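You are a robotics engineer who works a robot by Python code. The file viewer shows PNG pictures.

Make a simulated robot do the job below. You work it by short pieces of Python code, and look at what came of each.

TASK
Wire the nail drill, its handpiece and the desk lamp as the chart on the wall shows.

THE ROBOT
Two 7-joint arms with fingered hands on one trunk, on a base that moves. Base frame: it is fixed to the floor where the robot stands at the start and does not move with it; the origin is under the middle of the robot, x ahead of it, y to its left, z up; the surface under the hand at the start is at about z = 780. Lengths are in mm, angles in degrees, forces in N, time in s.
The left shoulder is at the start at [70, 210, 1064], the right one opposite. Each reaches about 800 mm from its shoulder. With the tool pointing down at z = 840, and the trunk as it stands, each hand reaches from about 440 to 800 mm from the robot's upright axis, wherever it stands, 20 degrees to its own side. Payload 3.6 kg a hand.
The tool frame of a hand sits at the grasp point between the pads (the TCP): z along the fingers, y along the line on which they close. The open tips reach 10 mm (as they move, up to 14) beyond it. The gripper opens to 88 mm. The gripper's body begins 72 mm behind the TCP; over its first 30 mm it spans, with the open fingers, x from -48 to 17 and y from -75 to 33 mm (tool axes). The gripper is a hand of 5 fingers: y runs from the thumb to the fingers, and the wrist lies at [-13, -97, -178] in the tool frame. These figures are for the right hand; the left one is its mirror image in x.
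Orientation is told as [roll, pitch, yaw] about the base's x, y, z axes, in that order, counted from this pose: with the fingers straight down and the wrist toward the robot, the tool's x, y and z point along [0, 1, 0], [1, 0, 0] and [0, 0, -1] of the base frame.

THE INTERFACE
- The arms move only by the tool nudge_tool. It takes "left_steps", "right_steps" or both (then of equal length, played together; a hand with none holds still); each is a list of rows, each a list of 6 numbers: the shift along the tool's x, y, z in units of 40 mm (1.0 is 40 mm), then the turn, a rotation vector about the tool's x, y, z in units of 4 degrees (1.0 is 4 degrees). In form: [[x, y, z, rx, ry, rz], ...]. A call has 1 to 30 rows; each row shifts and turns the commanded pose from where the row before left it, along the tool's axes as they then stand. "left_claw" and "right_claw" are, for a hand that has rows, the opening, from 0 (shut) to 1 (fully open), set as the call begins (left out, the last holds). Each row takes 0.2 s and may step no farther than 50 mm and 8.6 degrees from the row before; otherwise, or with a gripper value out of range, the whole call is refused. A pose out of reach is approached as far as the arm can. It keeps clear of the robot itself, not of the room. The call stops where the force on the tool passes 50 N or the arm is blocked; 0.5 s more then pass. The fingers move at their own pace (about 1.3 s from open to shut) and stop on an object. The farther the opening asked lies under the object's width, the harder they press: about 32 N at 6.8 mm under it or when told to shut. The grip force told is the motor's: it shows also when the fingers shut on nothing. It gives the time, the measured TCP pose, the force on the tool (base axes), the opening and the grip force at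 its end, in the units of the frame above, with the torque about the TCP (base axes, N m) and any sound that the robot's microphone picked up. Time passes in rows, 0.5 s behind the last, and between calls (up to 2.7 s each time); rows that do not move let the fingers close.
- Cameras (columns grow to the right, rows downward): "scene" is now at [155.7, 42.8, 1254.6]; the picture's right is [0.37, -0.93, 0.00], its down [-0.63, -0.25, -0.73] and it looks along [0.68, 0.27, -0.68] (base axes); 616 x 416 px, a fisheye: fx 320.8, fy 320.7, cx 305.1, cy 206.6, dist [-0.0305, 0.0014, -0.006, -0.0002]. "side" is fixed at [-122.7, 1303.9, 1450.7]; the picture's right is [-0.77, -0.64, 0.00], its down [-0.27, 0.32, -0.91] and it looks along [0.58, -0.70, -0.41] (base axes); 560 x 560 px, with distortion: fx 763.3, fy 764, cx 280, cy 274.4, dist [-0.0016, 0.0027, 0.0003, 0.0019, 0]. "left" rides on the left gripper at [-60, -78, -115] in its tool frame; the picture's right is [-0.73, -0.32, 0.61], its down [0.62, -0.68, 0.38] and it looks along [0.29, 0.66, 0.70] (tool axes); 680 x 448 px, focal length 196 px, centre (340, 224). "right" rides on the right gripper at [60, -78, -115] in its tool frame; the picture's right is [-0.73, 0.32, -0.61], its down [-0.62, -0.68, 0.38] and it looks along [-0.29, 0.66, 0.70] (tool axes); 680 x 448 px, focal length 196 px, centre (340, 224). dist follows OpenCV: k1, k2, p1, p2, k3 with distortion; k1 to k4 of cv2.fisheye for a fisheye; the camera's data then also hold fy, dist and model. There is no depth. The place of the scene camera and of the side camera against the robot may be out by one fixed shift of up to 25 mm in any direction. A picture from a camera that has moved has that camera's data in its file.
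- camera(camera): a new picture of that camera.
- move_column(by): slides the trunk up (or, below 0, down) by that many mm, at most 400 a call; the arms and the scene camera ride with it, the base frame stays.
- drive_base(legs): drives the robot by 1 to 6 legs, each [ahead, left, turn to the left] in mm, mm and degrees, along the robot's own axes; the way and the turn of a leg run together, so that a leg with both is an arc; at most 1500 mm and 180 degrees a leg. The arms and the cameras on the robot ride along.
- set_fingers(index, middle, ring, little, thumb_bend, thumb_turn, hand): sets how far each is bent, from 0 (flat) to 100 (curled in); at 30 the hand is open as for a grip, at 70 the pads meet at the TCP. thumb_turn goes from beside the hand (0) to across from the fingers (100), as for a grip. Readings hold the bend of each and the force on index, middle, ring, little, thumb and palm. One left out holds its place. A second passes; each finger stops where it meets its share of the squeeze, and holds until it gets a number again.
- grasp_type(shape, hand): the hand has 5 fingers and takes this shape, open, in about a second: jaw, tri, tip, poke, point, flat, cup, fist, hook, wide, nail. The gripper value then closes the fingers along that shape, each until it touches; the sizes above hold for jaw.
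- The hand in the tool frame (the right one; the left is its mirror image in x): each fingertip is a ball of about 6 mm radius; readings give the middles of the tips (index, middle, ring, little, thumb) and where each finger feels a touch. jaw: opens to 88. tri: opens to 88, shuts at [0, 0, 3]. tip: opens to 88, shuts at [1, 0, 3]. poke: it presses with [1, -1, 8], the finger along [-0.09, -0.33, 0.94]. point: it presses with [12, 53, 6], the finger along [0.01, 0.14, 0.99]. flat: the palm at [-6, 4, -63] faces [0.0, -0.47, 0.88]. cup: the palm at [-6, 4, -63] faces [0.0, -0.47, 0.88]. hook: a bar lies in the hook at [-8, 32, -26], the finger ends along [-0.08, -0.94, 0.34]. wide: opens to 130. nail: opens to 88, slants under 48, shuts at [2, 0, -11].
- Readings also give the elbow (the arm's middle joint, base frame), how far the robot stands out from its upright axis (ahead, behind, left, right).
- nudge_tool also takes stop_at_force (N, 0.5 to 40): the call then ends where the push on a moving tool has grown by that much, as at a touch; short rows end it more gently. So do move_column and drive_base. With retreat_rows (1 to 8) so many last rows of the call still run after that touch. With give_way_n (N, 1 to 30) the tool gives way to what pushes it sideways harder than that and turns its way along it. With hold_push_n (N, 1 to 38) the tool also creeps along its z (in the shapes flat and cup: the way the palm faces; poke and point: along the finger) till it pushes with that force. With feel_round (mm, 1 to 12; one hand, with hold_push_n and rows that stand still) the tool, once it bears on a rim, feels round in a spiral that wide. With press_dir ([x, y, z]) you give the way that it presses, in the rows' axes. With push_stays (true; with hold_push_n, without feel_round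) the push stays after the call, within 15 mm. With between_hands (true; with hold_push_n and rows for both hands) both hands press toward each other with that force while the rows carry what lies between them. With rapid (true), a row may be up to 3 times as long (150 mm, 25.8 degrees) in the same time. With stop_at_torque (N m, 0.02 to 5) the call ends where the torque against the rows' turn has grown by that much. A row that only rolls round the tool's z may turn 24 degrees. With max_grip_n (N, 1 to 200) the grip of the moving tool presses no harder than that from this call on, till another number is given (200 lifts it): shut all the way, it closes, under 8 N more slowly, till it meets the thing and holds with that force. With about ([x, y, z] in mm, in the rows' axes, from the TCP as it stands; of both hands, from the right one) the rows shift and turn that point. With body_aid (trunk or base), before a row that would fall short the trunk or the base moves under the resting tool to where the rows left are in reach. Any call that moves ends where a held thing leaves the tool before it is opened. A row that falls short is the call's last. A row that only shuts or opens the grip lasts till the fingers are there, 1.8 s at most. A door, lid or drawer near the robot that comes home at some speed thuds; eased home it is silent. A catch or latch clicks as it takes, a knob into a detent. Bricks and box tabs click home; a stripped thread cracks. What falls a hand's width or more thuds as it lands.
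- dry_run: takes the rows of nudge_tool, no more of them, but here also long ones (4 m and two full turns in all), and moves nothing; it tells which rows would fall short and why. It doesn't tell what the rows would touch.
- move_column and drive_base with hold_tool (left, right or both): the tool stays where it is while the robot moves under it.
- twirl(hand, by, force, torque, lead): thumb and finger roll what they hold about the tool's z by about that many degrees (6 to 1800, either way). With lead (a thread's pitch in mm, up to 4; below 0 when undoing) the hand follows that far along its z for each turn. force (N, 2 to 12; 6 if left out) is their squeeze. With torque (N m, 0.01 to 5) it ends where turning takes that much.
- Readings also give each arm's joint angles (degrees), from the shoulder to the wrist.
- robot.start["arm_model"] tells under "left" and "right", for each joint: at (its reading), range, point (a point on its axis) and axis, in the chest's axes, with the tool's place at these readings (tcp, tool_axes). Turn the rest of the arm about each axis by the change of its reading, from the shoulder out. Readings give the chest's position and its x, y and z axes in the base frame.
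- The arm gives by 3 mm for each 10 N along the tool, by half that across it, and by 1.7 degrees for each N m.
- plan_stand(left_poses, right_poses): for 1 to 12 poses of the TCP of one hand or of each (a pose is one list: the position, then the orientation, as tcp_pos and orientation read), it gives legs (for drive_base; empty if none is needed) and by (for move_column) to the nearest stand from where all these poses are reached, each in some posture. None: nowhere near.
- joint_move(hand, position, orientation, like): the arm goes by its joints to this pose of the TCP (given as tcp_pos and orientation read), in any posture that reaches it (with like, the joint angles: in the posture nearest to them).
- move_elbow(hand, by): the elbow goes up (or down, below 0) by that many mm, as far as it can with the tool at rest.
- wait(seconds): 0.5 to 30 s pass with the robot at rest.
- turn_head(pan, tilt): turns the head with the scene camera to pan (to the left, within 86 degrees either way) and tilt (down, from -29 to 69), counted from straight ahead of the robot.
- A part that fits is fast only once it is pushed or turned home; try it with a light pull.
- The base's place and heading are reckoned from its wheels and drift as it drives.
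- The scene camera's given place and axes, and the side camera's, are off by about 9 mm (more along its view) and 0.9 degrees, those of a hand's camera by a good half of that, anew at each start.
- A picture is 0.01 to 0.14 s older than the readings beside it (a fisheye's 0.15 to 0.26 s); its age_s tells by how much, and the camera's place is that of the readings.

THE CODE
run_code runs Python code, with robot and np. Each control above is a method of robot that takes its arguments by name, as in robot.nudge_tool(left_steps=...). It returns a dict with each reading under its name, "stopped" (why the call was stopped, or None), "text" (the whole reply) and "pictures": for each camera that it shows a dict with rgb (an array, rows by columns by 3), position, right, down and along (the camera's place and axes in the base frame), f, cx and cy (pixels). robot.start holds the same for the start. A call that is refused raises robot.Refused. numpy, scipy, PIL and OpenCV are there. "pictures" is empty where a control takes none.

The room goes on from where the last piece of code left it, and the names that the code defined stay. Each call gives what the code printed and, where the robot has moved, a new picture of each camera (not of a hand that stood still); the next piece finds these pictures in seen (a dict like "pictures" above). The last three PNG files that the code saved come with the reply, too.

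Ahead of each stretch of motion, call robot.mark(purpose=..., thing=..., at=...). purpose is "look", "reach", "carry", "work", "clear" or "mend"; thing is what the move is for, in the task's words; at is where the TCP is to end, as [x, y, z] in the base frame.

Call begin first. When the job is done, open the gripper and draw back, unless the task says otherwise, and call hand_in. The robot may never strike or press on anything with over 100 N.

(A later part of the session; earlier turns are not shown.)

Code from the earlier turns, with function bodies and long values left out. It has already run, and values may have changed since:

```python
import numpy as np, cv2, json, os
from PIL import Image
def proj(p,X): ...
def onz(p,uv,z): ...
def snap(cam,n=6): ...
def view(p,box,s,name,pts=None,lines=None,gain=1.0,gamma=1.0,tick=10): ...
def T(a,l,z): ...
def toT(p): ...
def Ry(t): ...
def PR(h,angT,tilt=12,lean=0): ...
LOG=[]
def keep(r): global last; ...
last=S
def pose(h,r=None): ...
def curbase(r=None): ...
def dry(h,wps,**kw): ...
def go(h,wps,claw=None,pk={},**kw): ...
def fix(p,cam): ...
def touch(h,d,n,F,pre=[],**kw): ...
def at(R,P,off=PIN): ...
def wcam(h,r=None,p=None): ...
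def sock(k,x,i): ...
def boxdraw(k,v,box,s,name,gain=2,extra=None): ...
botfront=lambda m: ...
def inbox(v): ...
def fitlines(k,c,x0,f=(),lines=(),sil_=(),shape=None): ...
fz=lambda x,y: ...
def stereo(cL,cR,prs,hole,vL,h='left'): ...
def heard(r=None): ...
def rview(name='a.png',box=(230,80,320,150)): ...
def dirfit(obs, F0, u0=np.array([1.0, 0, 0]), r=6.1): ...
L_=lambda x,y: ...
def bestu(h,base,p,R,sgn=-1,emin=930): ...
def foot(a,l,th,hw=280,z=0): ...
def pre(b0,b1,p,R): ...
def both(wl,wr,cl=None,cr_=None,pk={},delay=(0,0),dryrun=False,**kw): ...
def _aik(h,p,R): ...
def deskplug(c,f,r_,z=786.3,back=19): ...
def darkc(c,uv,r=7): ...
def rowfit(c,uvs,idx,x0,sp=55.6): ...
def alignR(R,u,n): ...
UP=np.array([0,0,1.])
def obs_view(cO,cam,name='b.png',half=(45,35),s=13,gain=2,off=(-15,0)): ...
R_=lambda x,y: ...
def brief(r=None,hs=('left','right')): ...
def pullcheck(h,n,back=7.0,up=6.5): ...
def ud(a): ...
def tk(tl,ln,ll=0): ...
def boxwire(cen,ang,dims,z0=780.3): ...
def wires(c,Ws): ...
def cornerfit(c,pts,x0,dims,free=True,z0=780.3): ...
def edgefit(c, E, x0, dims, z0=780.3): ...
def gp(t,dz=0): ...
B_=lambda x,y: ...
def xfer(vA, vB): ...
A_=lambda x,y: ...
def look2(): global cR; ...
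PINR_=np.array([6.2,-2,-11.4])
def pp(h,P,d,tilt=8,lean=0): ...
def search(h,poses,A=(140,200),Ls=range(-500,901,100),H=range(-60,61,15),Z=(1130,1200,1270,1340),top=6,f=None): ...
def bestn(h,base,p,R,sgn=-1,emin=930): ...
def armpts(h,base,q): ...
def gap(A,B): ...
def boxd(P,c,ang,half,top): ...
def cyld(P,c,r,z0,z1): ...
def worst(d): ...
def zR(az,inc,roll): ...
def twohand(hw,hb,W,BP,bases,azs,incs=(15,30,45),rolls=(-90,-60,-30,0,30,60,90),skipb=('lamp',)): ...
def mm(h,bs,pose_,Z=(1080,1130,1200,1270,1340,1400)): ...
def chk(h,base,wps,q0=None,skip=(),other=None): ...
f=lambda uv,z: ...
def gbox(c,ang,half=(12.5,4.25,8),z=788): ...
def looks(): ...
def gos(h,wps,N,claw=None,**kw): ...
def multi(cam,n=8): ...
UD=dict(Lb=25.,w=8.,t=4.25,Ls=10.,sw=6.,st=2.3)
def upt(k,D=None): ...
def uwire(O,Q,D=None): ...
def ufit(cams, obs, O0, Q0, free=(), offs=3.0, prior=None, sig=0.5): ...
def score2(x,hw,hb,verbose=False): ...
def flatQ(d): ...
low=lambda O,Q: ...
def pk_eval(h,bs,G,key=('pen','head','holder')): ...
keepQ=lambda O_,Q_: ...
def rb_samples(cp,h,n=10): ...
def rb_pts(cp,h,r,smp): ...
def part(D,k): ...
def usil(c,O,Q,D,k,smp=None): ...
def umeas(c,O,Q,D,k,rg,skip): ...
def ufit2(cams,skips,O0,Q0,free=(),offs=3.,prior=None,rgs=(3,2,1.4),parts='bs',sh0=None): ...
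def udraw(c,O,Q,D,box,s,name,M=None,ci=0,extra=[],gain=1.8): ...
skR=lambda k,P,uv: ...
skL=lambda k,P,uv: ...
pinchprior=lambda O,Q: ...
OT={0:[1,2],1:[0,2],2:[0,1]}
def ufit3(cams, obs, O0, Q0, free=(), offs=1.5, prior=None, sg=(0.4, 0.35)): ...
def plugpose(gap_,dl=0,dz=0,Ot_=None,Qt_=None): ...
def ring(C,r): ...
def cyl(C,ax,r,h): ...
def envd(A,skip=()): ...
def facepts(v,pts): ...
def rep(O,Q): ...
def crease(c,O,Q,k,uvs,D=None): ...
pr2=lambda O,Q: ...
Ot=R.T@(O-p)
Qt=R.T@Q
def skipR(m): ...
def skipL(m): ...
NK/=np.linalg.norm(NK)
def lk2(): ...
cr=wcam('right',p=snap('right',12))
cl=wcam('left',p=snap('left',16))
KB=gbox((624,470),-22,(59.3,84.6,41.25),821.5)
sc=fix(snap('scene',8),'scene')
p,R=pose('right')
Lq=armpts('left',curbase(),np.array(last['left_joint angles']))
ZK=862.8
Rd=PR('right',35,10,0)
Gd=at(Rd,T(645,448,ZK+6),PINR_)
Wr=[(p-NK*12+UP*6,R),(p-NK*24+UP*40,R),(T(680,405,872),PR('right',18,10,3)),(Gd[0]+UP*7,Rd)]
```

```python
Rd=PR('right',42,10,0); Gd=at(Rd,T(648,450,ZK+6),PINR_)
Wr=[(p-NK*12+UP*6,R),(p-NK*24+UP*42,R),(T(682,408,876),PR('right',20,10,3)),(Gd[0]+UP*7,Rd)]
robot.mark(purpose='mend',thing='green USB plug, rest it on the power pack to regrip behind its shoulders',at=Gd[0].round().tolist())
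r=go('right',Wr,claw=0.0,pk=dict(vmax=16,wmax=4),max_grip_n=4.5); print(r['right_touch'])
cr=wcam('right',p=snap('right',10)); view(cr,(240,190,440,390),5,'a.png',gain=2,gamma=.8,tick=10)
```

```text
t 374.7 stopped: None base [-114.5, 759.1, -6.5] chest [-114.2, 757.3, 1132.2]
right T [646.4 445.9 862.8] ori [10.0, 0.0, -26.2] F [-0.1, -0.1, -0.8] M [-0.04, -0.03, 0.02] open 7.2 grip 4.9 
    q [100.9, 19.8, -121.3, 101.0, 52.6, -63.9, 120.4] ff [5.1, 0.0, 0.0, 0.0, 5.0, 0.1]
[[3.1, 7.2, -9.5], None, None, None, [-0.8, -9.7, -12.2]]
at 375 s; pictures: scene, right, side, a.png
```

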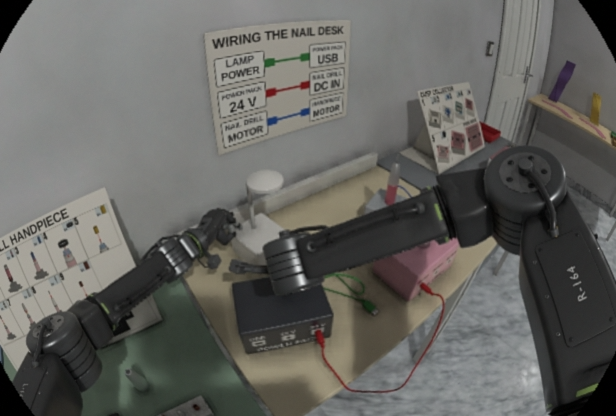

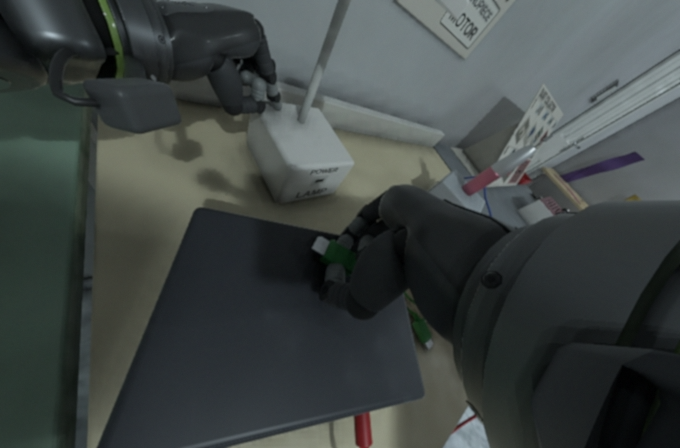

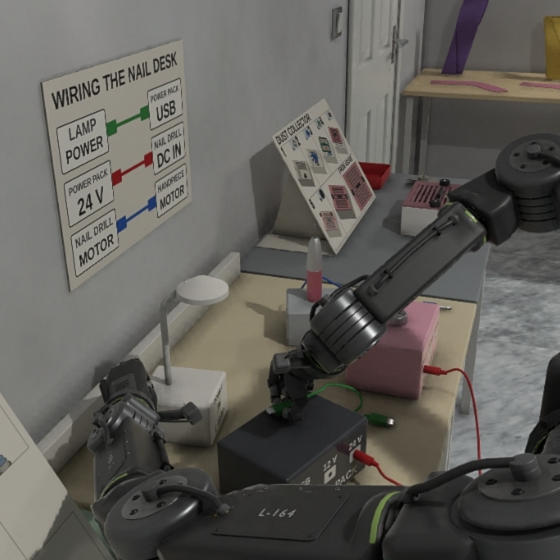

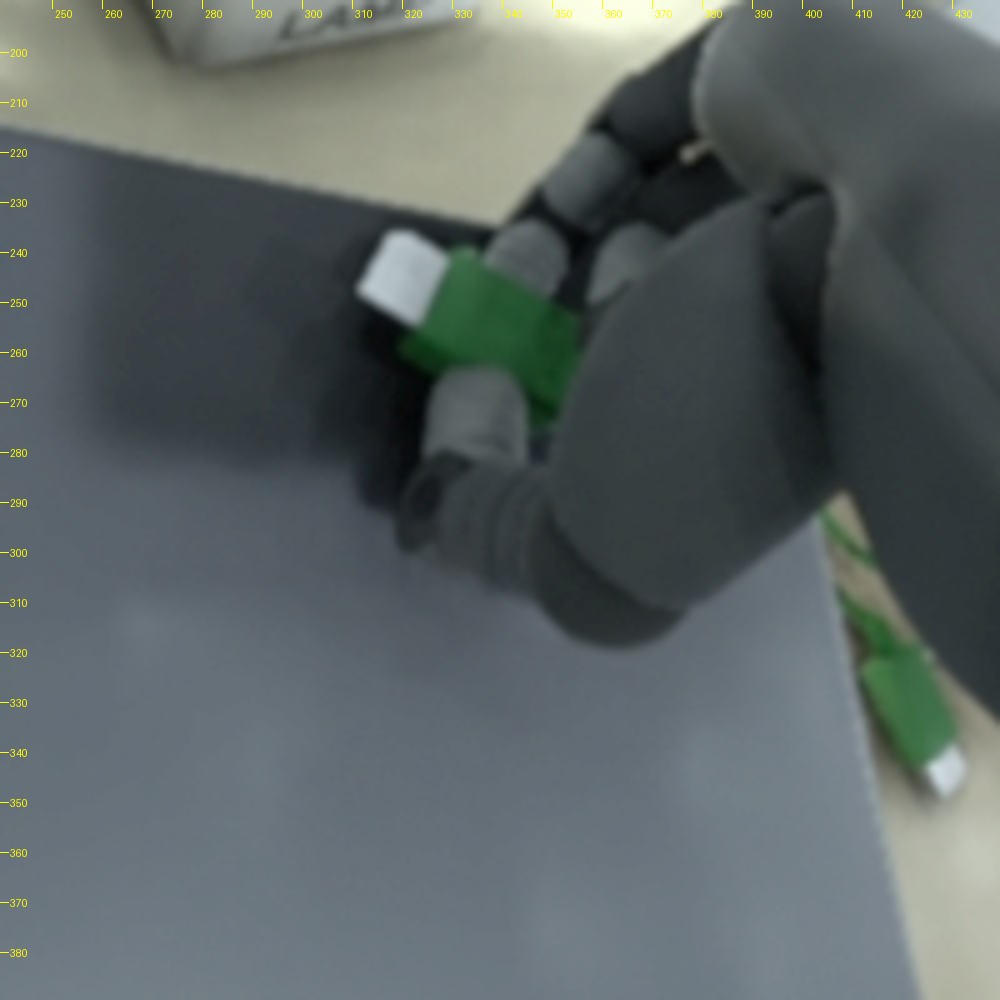

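```python
import inspect
print(UD); print(Ot,Qt); print(Gd)
print([k for k in last.keys()])
brief(last)
```

```text
{'Lb': 24.75, 'w': 8.0, 't': 4.45, 'Ls': 9.25, 'sw': 6.45, 'st': 2.15, 'r': 1.2, 'sr': 1.0}
[22.99  1.01 -7.69] [[ 0.99  0.    0.16]
 [ 0.02 -0.99 -0.11]
 [ 0.16  0.11 -0.98]]
(array([434.52, 653.88, 856.5 ]), array([[ 0.43,  0.9 ,  0.08],
       [ 0.88, -0.44,  0.16],
       [ 0.17,  0.  , -0.98]]))
['stopped', 'text', 'time', 'left_tcp_pos', 'left_orientation', 'left_contact_force', 'left_still pressing with', 'left_ft_torque', 'left_opening', 'left_gripper_force', 'left_shape', 'left_bend', 'left_finger forces', 'left_fingertips', 'left_touch', 'left_joint angles', 'left_elbow', 'right_tcp_pos', 'right_orientation', 'right_contact_force', 'right_ft_torque', 'right_opening', 'right_gripper_force', 'right_shape', 'right_bend', 'right_finger forces', 'right_fingertips', 'right_touch', 'right_joint angles', 'right_elbow', "right joints allow a turn about the tool's z of", 'trunk travel left (down, up)', 'robot x, y, heading', 'stands out', 'chest position', 'chest axes', 'head pan, tilt', 'pictures']
t 374.7 stopped: None base [-114.5, 759.1, -6.5] chest [-114.2, 757.3, 1132.2]
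left T [849.6 433.4 852.6] ori [-27.0, -38.2, -19.8] F [-4.4, 3.1, 15.9] M [-0.02, -0.06, 0.02] open 0.0 grip 0.0 
    q [64.2, 19.1, -81.5, 47.1, 26.4, 8.2, 65.4] ff [15.8, 0.0, 0.1, 0.0, 0.0, 0.1]
right T [646.4 445.9 862.8] ori [10.0, 0.0, -26.2] F [-0.1, -0.1, -0.8] M [-0.04, -0.03, 0.02] open 7.2 grip 4.9 
    q [100.9, 19.8, -121.3, 101.0, 52.6, -63.9, 120.4] ff [5.1, 0.0, 0.0, 0.0, 5.0, 0.1]
at 375 s; pictures: none, as the robot has not moved
```

```python
cr=wcam('right',p=snap('right',6)); cl=wcam('left',p=snap('left',6)); cs=snap('scene',4)
Image.fromarray(cr['rgb']).resize((1360,896)).save('a.png'); Image.fromarray(cl['rgb']).resize((1360,896)).save('b.png'); Image.fromarray(cs['rgb']).resize((1232,832)).save('c.png')
p,R=pose('right'); print(toT(p), toT(p+R@Ot), toT(R@Qt[:,0]))
```

```text
[646.43 445.93 862.8 ] [662.94 459.43 874.37] [0.76 0.65 0.01]
at 375 s; pictures: a.png, b.png, c.png
```

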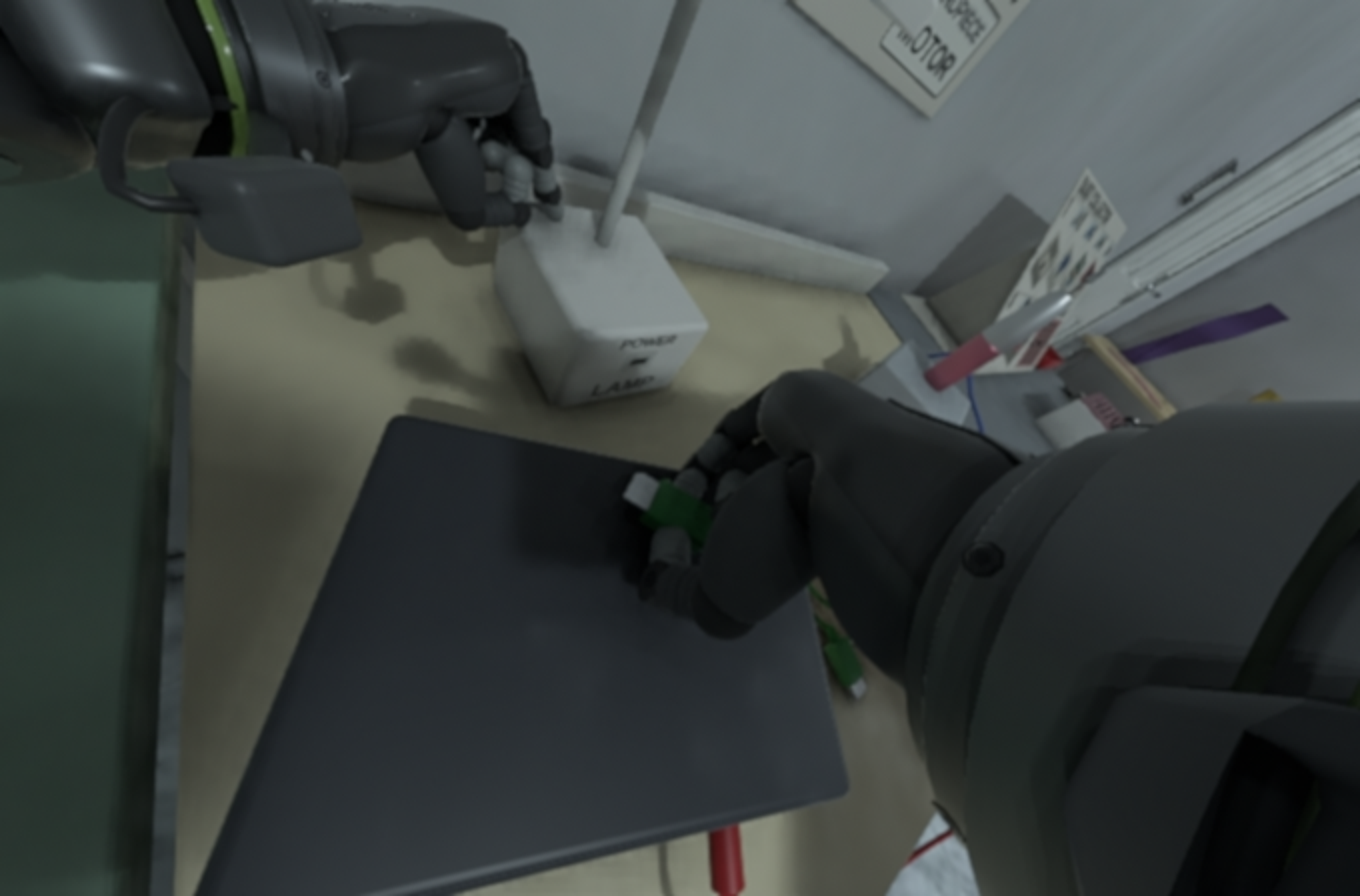

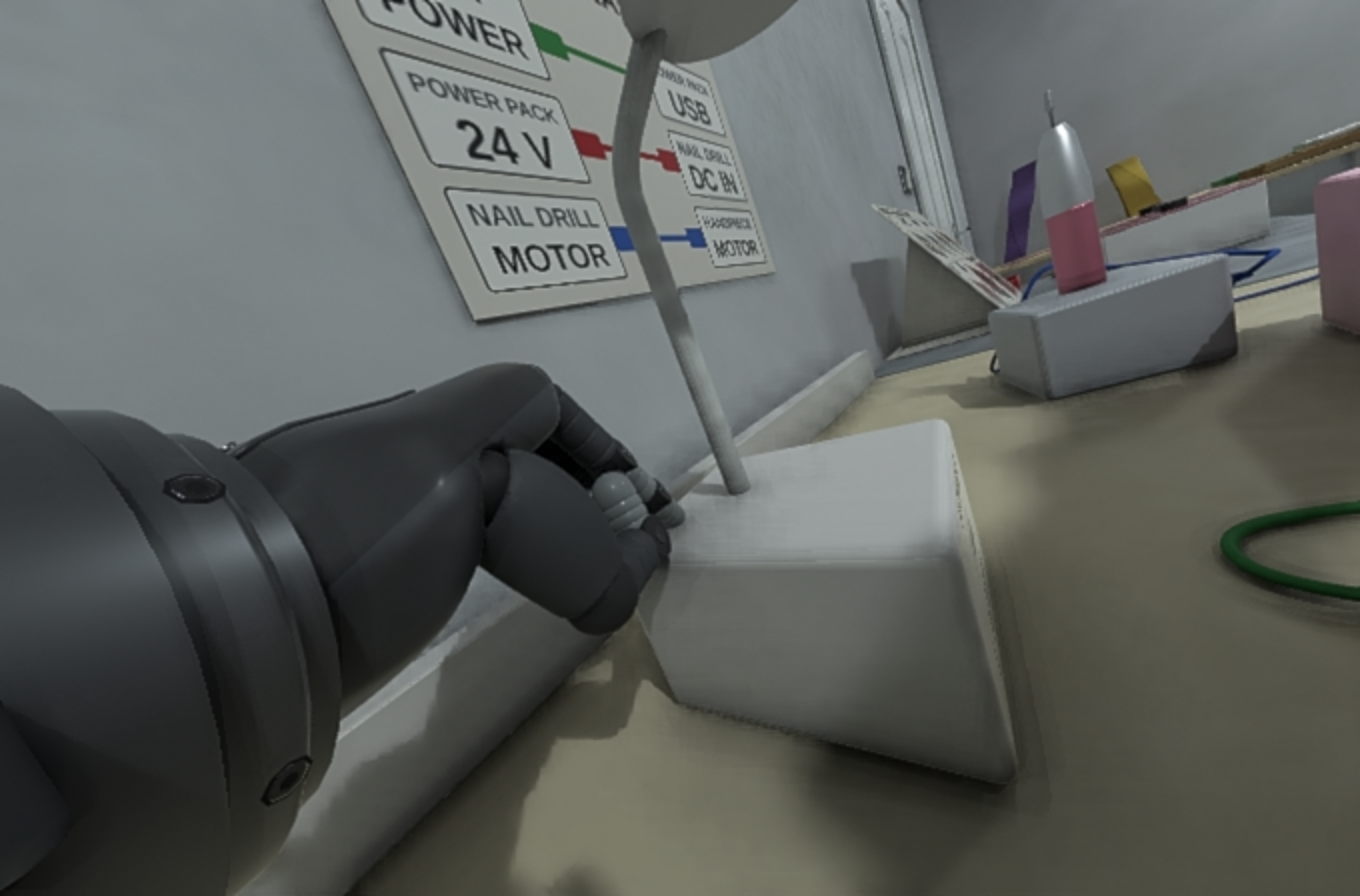

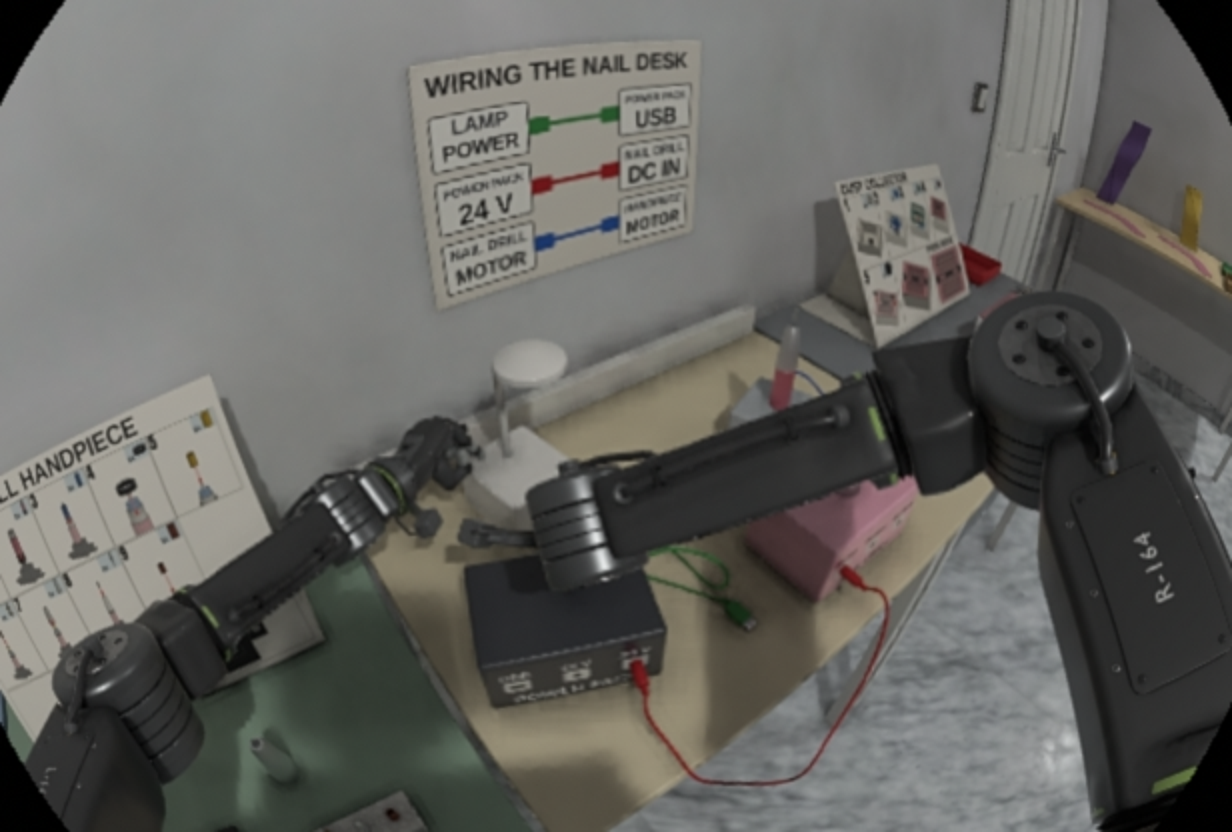

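```python
p,R=pose('right')
udraw(cr,p+R@Ot,R@Qt,UD,(290,215,390,300),11,'a.png',gain=2.5)
view(cr,(290,215,390,300),11,'b.png',gain=2.8,gamma=.8,tick=5)
print(last['right_fingertips'],last['right_touch'],last['right_bend'])
print(toT(Gd[0]),ZK)
ss=snap('side',4); Image.fromarray(ss['rgb']).resize((1120,1120)).save('c.png')
```

```text
[[3.8, 8.5, -10.6], [-7.0, -2.7, -47.3], [-20.7, -5.5, -53.0], [-30.9, -5.0, -57.1], [0.4, -12.0, -12.2]] [[3.1, 7.2, -9.5], None, None, None, [-0.8, -9.7, -12.2]] [74.0, 98.0, 100.0, 100.0, 50.0, 100.0]
[646.27 445.75 856.5 ] 862.8
at 375 s; pictures: a.png, b.png, c.png
```

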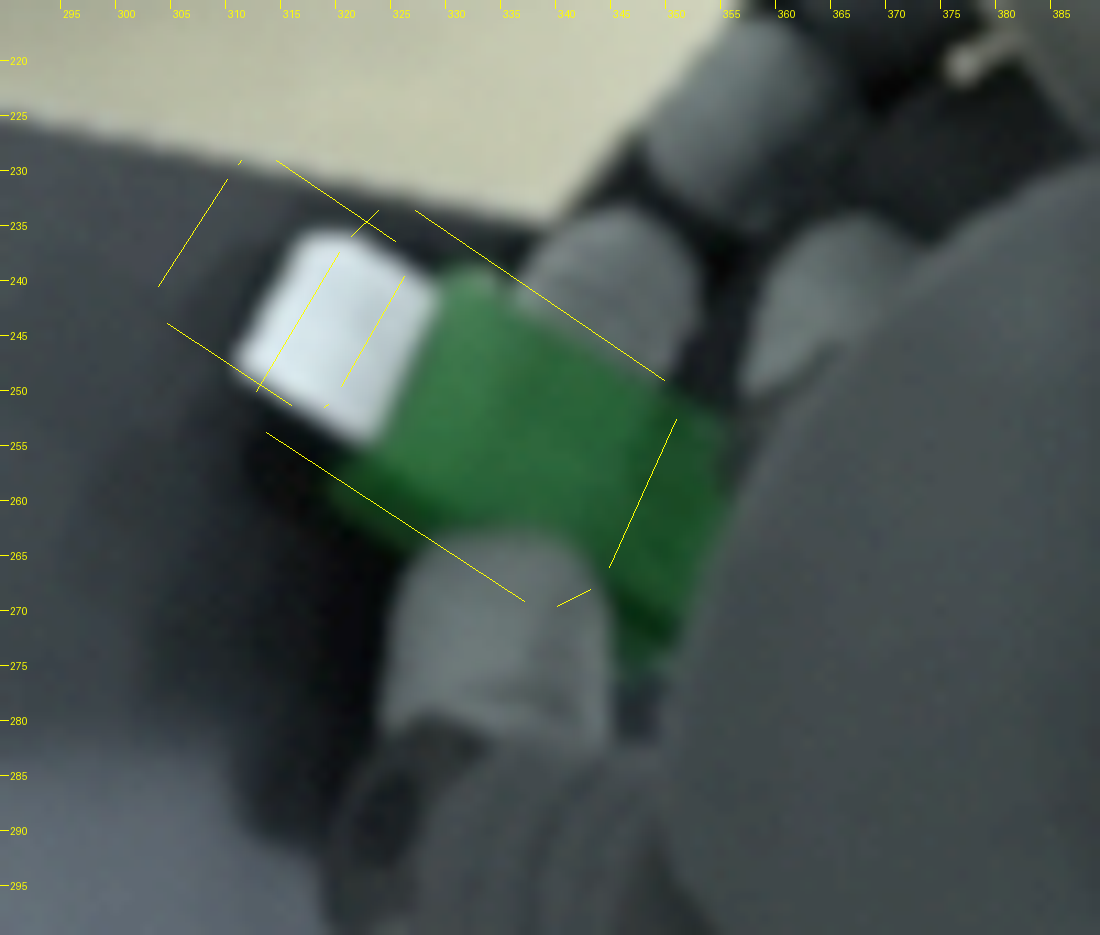

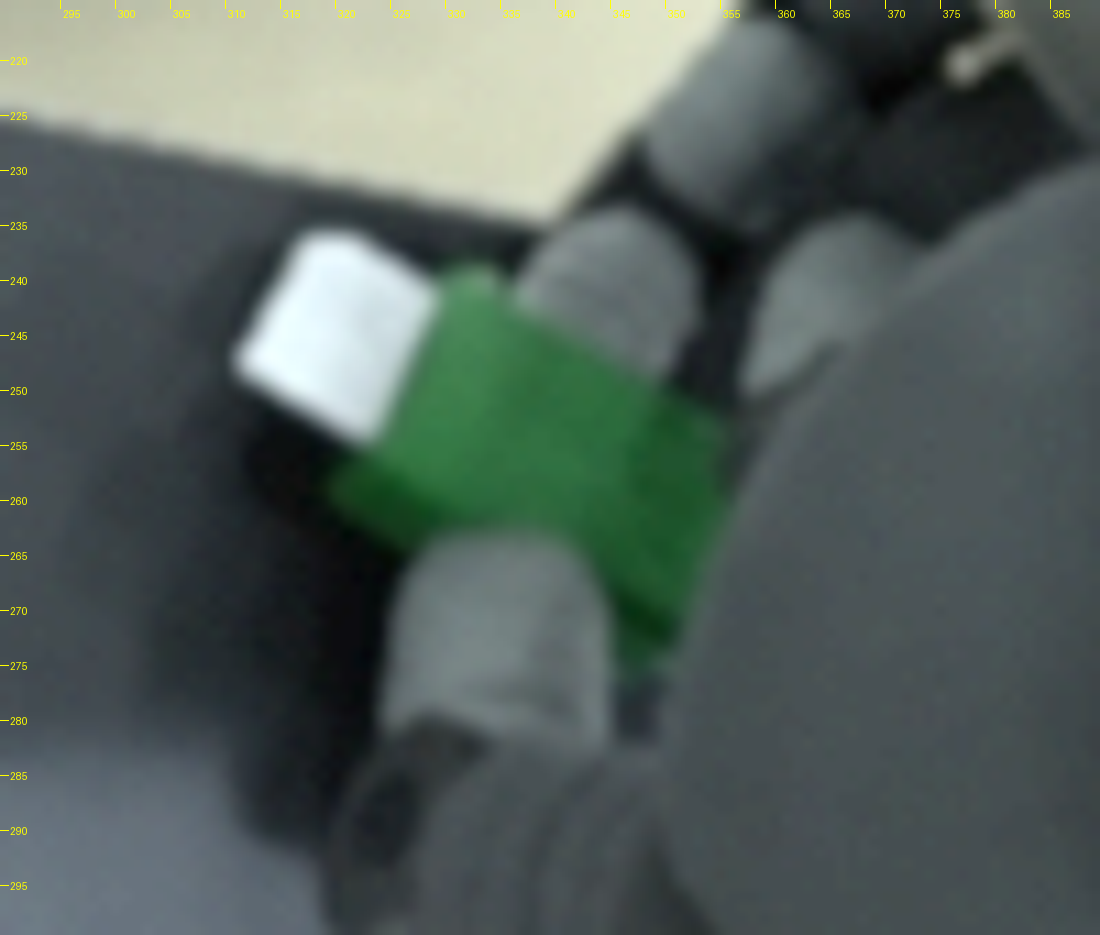

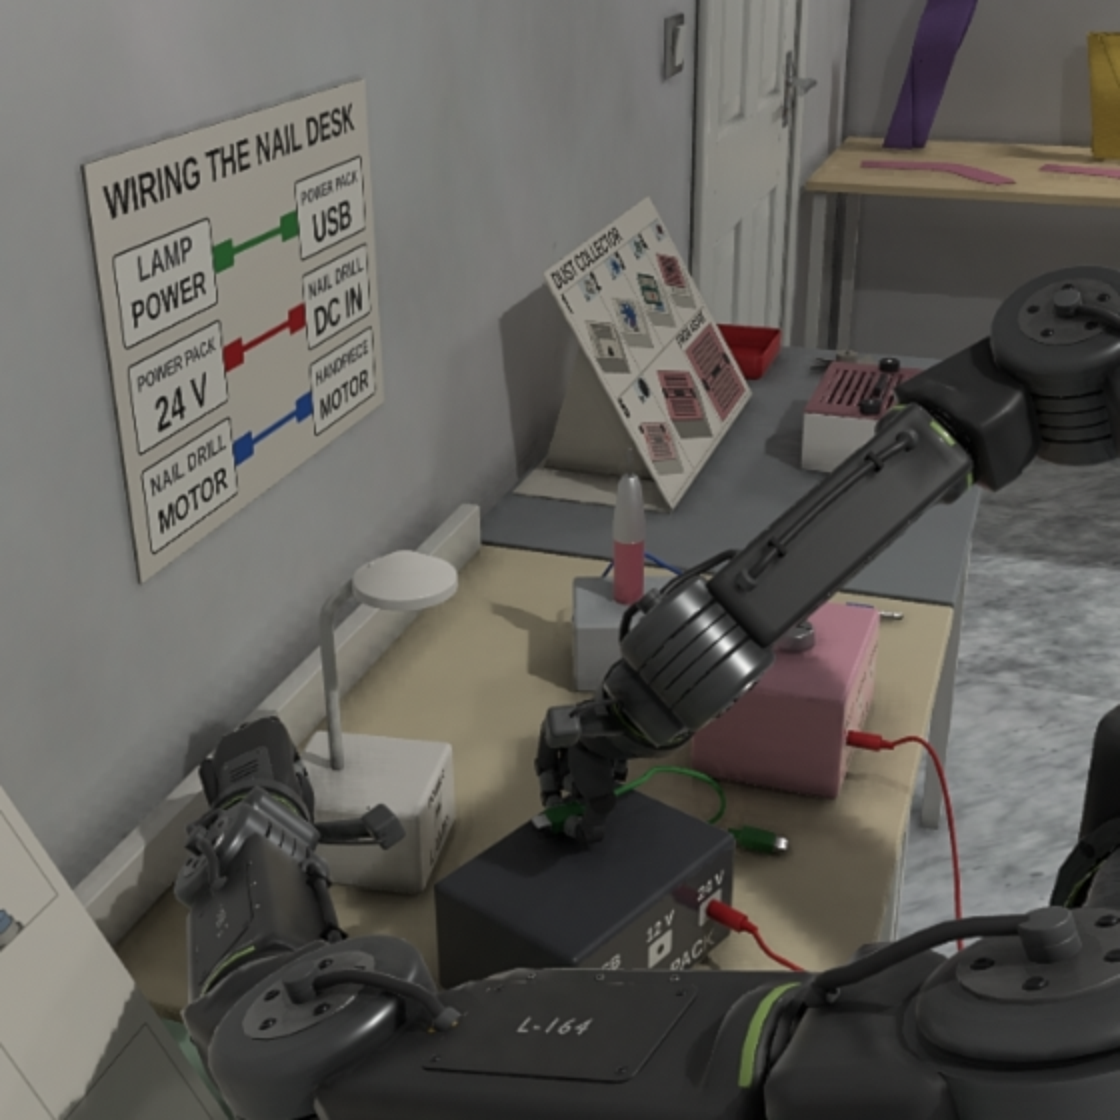

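```python
robot.mark(purpose='mend',thing='green USB plug (set on the pack top to grip it behind its shoulders)',at=Gd[0].round().tolist())
r=touch('right',[0,0,-9],9,1.8); print(r['right_touch'],r['right_fingertips'])
cr=wcam('right',p=snap('right',6)); view(cr,(290,215,390,300),11,'b.png',gain=2.8,gamma=.8,tick=5)
```

```text
t 376.5 stopped: stopped in row 6 (right hand): the force on the tool changed by as much as was asked; the commanded pose now lies on the row's line, as far along as the tool got base [-114.5, 759.1, -6.5] chest [-114.2, 757.3, 1132.1]
right T [645.6 446.9 860.4] ori [10.0, 0.0, -26.2] F [-0.4, 0.3, -0.3] M [0.03, 0.01, -0.01] open 7.3 grip 4.6 
    q [100.5, 19.8, -121.3, 100.9, 52.3, -64.0, 120.6] ff [5.0, 0.0, 0.0, 0.0, 5.2, 0.0]
[[3.1, 7.1, -10.0], None, None, None, [0.3, -10.7, -11.3]] [[3.8, 8.5, -10.6], [-7.0, -2.7, -47.3], [-20.7, -5.5, -53.0], [-30.9, -5.0, -57.1], [0.4, -12.0, -12.2]]
at 377 s; pictures: scene, side, b.png
```

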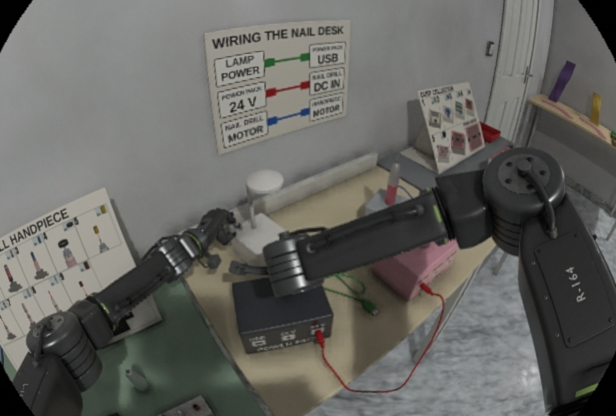

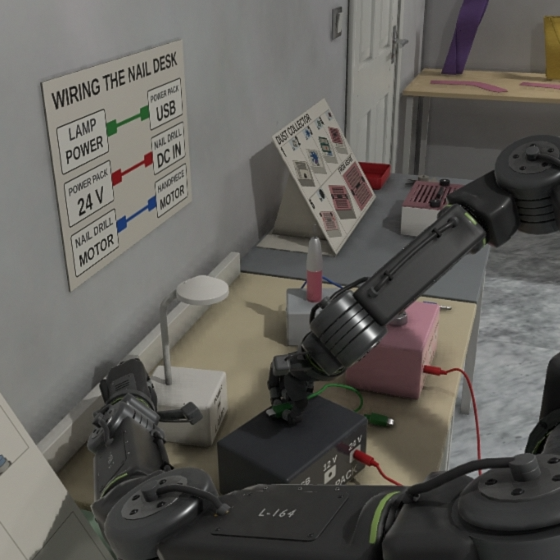

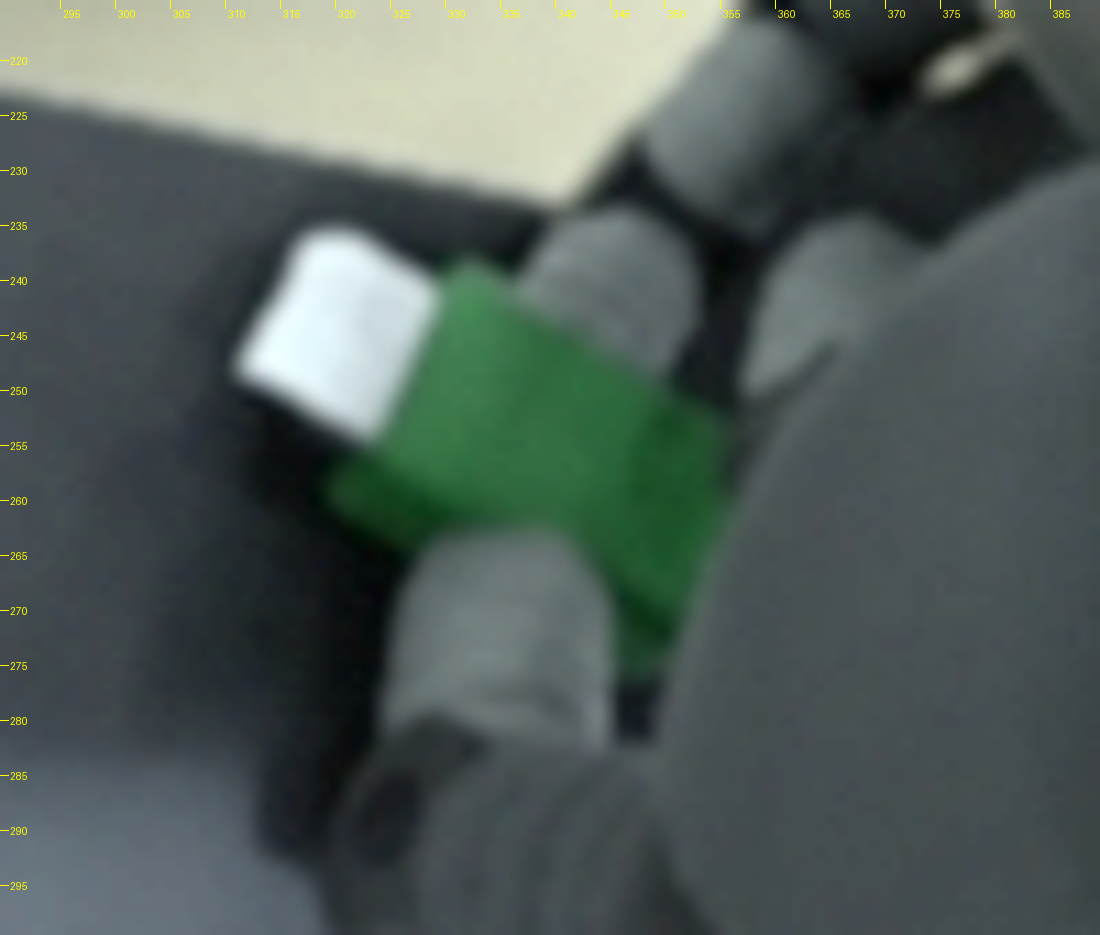

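```python
for i,r in enumerate(LOG):
    for h in('left','right'):
        if r.get(h+'_shape')=='nail' and r[h+'_gripper_force']>1 and (i==0 or abs(LOG[i-1].get(h+'_opening',0)-r[h+'_opening'])>1.0 or 'heard' in r['text']):
            ft=r.get(h+'_fingertips'); tc=r.get(h+'_touch')
            print(i,round(r['time']),h,'open',r[h+'_opening'],'g',r[h+'_gripper_force'],'ff',r[h+'_finger forces'],'tips',ft[0],ft[4],'touch',tc and (tc[0],tc[4]),'SNAP' if 'snap' in r['text'] else '')
```

```text
18 43 left open 8.8 g 6.6 ff [6.3, 0.1, 0.1, 0.1, 5.5, 0.0] tips [-2.7, 7.9, -10.7] [-1.6, -12.9, -11.5] touch ([-2.8, 5.0, -11.0], [-1.8, -7.2, -11.8]) 
24 60 left open 6.6 g 10.3 ff [8.8, 0.0, 0.1, 0.0, 8.7, 0.1] tips [-4.8, 7.8, -10.2] [-2.3, -10.4, -12.1] touch ([-4.2, 5.2, -11.1], [-1.8, -7.1, -13.6]) 
29 72 left open 0.0 g 6.8 ff [0.0, 1.3, 0.0, 0.1, 0.0, 0.1] tips [-5.9, 1.9, -10.2] [-3.3, -7.1, -11.8] touch (None, None) 
36 88 left open 8.4 g 5.8 ff [1.8, 0.0, 0.1, 0.0, 2.1, 0.0] tips [-3.2, 8.7, -10.1] [-1.5, -13.4, -11.0] touch ([-4.0, 4.7, -10.9], [-0.7, -8.0, -11.1]) 
41 100 left open 3.7 g 13.4 ff [9.2, 1.8, 0.1, 0.1, 10.8, 0.0] tips [-3.5, 5.8, -10.2] [0.1, -11.2, -12.2] touch ([-2.9, 2.9, -11.8], [-1.5, -7.9, -13.8]) 
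46 108 left open 0.5 g 4.9 ff [3.0, 0.0, 0.0, 0.0, 3.8, 0.0] tips [-3.2, 3.6, -9.9] [-2.0, -9.5, -11.8] touch ([-3.4, 0.6, -12.9], [-2.7, -5.1, -13.4]) 
50 116 left open 0.0 g 10.0 ff [0.0, 8.8, 0.0, 0.0, 11.2, 0.1] tips [-6.3, 0.2, -10.7] [-0.7, -6.3, -12.1] touch (None, [-2.5, -2.9, -9.9]) SNAP
52 120 left open 6.8 g 4.6 ff [4.6, 0.0, 0.0, 0.1, 4.5, 0.1] tips [-2.7, 6.7, -11.5] [-2.3, -13.8, -12.4] touch ([-3.0, 3.2, -12.4], [-2.6, -8.2, -13.1]) 
58 133 left open 9.6 g 6.2 ff [2.6, 0.0, 0.0, 0.0, 2.8, 0.2] tips [-2.8, 9.3, -11.1] [-1.8, -13.4, -12.1] touch ([-3.3, 4.5, -11.4], [-1.2, -8.3, -11.0]) 
59 134 left open 8.4 g 5.8 ff [4.6, 0.1, 0.0, 0.0, 4.5, 0.0] tips [-3.2, 8.3, -11.3] [-3.6, -12.6, -12.3] touch ([-3.2, 3.4, -10.8], [-2.8, -8.2, -11.6]) 
71 154 left open 0.1 g 4.0 ff [0.0, 0.0, 0.0, 0.1, 0.0, 0.0] tips [-4.1, 1.9, -9.9] [-1.1, -5.9, -11.6] touch None 
77 166 left open 0.1 g 3.3 ff [0.1, 11.8, 0.0, 0.1, 6.6, 0.1] tips [-3.9, 2.8, -9.7] [-1.0, -6.4, -11.1] touch (None, [-2.8, -3.3, -12.9]) SNAP
79 170 left open 5.6 g 5.1 ff [3.2, 0.1, 0.0, 0.1, 3.2, 0.0] tips [-2.4, 6.1, -11.7] [-2.2, -11.0, -12.4] touch ([-3.0, 3.4, -13.2], [-2.4, -8.6, -14.1]) 
95 204 right open 8.4 g 5.9 ff [4.4, 0.0, 0.1, 0.0, 4.3, 0.1] tips [3.4, 8.4, -10.2] [2.7, -12.9, -11.4] touch ([3.1, 4.9, -11.3], [1.7, -9.1, -12.5]) 
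96 205 right open 7.3 g 6.1 ff [4.9, 0.0, 0.0, 0.0, 4.8, 0.0] tips [3.4, 8.4, -10.2] [1.7, -12.2, -12.8] touch ([2.9, 5.2, -9.7], [2.1, -7.8, -11.0]) 
100 218 right open 6.1 g 6.5 ff [4.2, 0.0, 0.1, 0.1, 5.3, 0.1] tips [2.7, 7.7, -10.0] [3.2, -12.2, -12.2] touch ([2.7, 3.8, -10.6], [4.3, -7.7, -11.3]) 
102 222 right open 0.0 g 5.0 ff [0.0, 0.0, 0.1, 0.1, 0.1, 0.1] tips [3.5, 3.6, -9.2] [0.6, -4.4, -10.5] touch None 
105 229 right open 0.0 g 4.8 ff [0.0, 11.9, 0.1, 0.0, 7.6, 0.0] tips [4.2, 3.1, -9.7] [0.9, -5.7, -10.4] touch (None, [0.7, -4.1, -12.2]) SNAP
107 233 right open 4.9 g 4.7 ff [4.5, 0.0, 0.1, 0.0, 4.2, 0.0] tips [3.1, 6.4, -10.3] [1.8, -13.9, -11.0] touch ([3.1, 2.8, -11.8], [1.8, -9.6, -12.1]) 
139 342 right open 12.9 g 5.9 ff [5.6, 0.1, 0.1, 0.0, 5.8, 0.1] tips [2.7, 10.8, -8.8] [2.0, -15.3, -12.0] touch ([3.3, 6.7, -9.8], [2.1, -10.1, -12.5]) 
148 366 right open 10.4 g 12.2 ff [11.7, 0.0, 0.1, 0.0, 9.2, 0.0] tips [5.2, 10.8, -10.3] [2.8, -14.0, -13.0] touch ([4.7, 8.8, -9.9], [1.5, -9.2, -12.2]) 
149 368 right open 6.5 g 11.9 ff [11.3, 0.1, 0.0, 0.0, 8.8, 0.1] tips [4.9, 7.8, -9.8] [-0.3, -11.5, -11.5] touch ([5.4, 8.2, -9.8], [-0.4, -9.6, -11.3])
at 377 s; pictures: none, as the robot has not moved
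```

```python
r=keep(robot.nudge_tool(right_steps=[[0]*6],right_claw=0.24)); brief(r,('right',)); print(r['right_touch'],r['right_fingertips'])
cr=wcam('right',p=snap('right',8)); view(cr,(290,215,390,300),11,'b.png',gain=2.8,gamma=.8,tick=5)
```

```text
t 378.1 stopped: None base [-114.5, 759.1, -6.5] chest [-114.2, 757.3, 1132.2]
right T [645.6 446.9 860.6] ori [10.0, 0.0, -26.2] F [-0.4, 0.0, -0.5] M [-0.01, -0.05, 0.01] open 21.4 grip 0.0 
    q [100.6, 19.8, -121.3, 101.0, 52.3, -64.0, 120.6] ff [0.2, 0.1, 0.1, 0.1, 0.1, 0.0]
Traceback (most recent call last):
  File "code249", line 1, in <module>
    r=keep(robot.nudge_tool(right_steps=[[0]*6],right_claw=0.24)); brief(r,('right',)); print(r['right_touch'],r['right_fingertips'])
                                                                                              ~^^^^^^^^^^^^^^^
KeyError: 'right_touch'
at 378 s; pictures: scene, right, side
```

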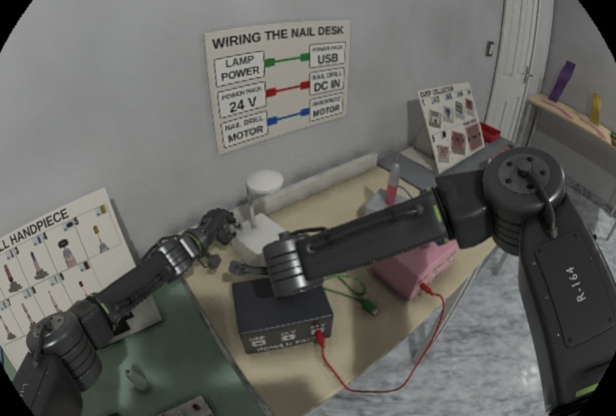

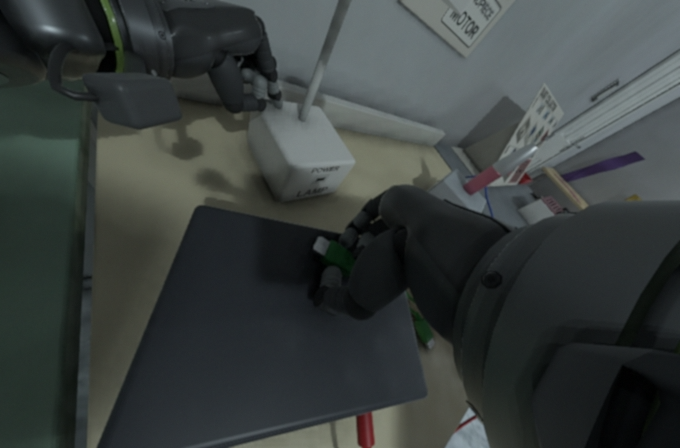

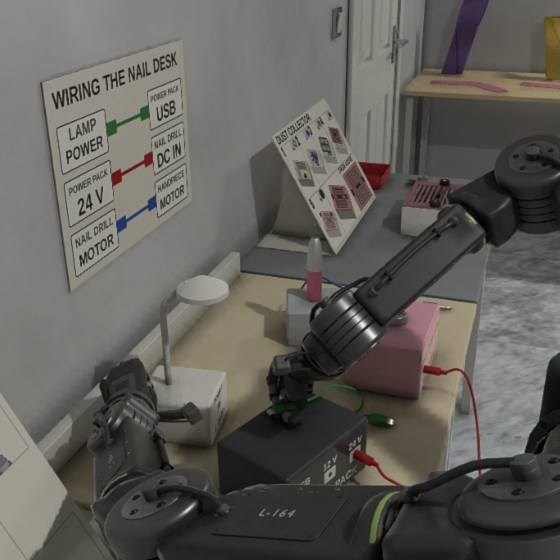

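```python
print(last['right_fingertips'])
cr=wcam('right',p=snap('right',10)); view(cr,(295,220,385,295),12,'b.png',gain=2.8,gamma=.8,tick=5)
print(OT)
```

```text
[[1.7, 16.6, -9.7], [-7.5, -3.6, -39.6], [-21.2, -6.3, -47.2], [-30.5, -6.6, -52.8], [2.5, -16.9, -11.3]]
{0: [1, 2], 1: [0, 2], 2: [0, 1]}
at 378 s; pictures: b.png
```

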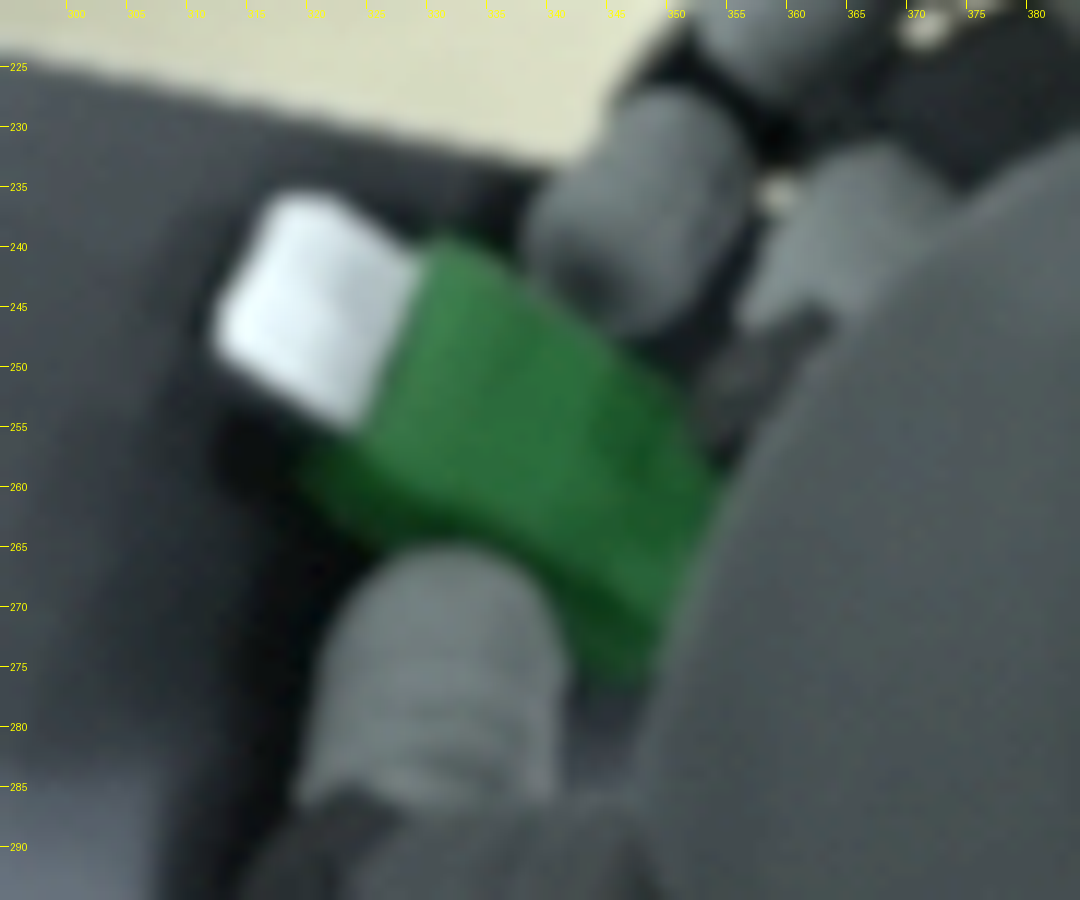

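```python
for i in (50,77,105):
    r=LOG[i]; h='left' if i<90 else 'right'; print(r[h+'_touch'],r[h+'_fingertips'],r[h+'_bend'])
p,R=pose('right')
print(proj(cr,[p+R@np.array(t) for t in last['right_fingertips']]).round())
zs=p[2]+2.2
def flatprior(z): return lambda O,Q: [(O[2]-z)/0.5,Q[2,0]/0.01,Q[2,1]/0.01]
O0=p+R@Ot; Q0=R@Qt; print(Q0.round(2))
udraw(cr,O0,Q0,UD,(295,220,385,295),12,'a.png',gain=2.5)
print(onz(cr,(314,248),ZK+6.6) if 'onz' in globals() else None)
```

```text
[None, [3.9, 1.4, -28.7], None, None, [-2.5, -2.9, -9.9]] [[-6.3, 0.2, -10.7], [6.7, -1.4, -50.0], [20.9, -4.0, -55.0], [30.4, -5.3, -58.7], [-0.7, -6.3, -12.1]] [77.0, 100.0, 100.0, 100.0, 54.0, 100.0]
[None, [3.4, -0.5, -28.2], None, None, [-2.8, -3.3, -12.9]] [[-3.9, 2.8, -9.7], [7.3, -2.2, -46.2], [21.3, -4.5, -52.1], [31.5, -5.7, -56.6], [-1.0, -6.4, -11.1]] [76.0, 99.0, 99.0, 100.0, 55.0, 100.0]
[None, [-4.5, -0.1, -27.1], None, None, [0.7, -4.1, -12.2]] [[4.2, 3.1, -9.7], [-7.2, -2.3, -45.9], [-21.0, -5.4, -48.8], [-31.5, -6.3, -54.2], [0.9, -5.7, -10.4]] [76.0, 98.0, 97.0, 98.0, 57.0, 100.0]
[[348. 243.]
 [378. 260.]
 [401. 272.]
 [418. 279.]
 [334. 278.]]
[[ 0.46 -0.88 -0.1 ]
 [ 0.89  0.46  0.04]
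 [ 0.01 -0.11  0.99]]
[[440.03 675.61 869.4 ]]
at 378 s; pictures: a.png
```

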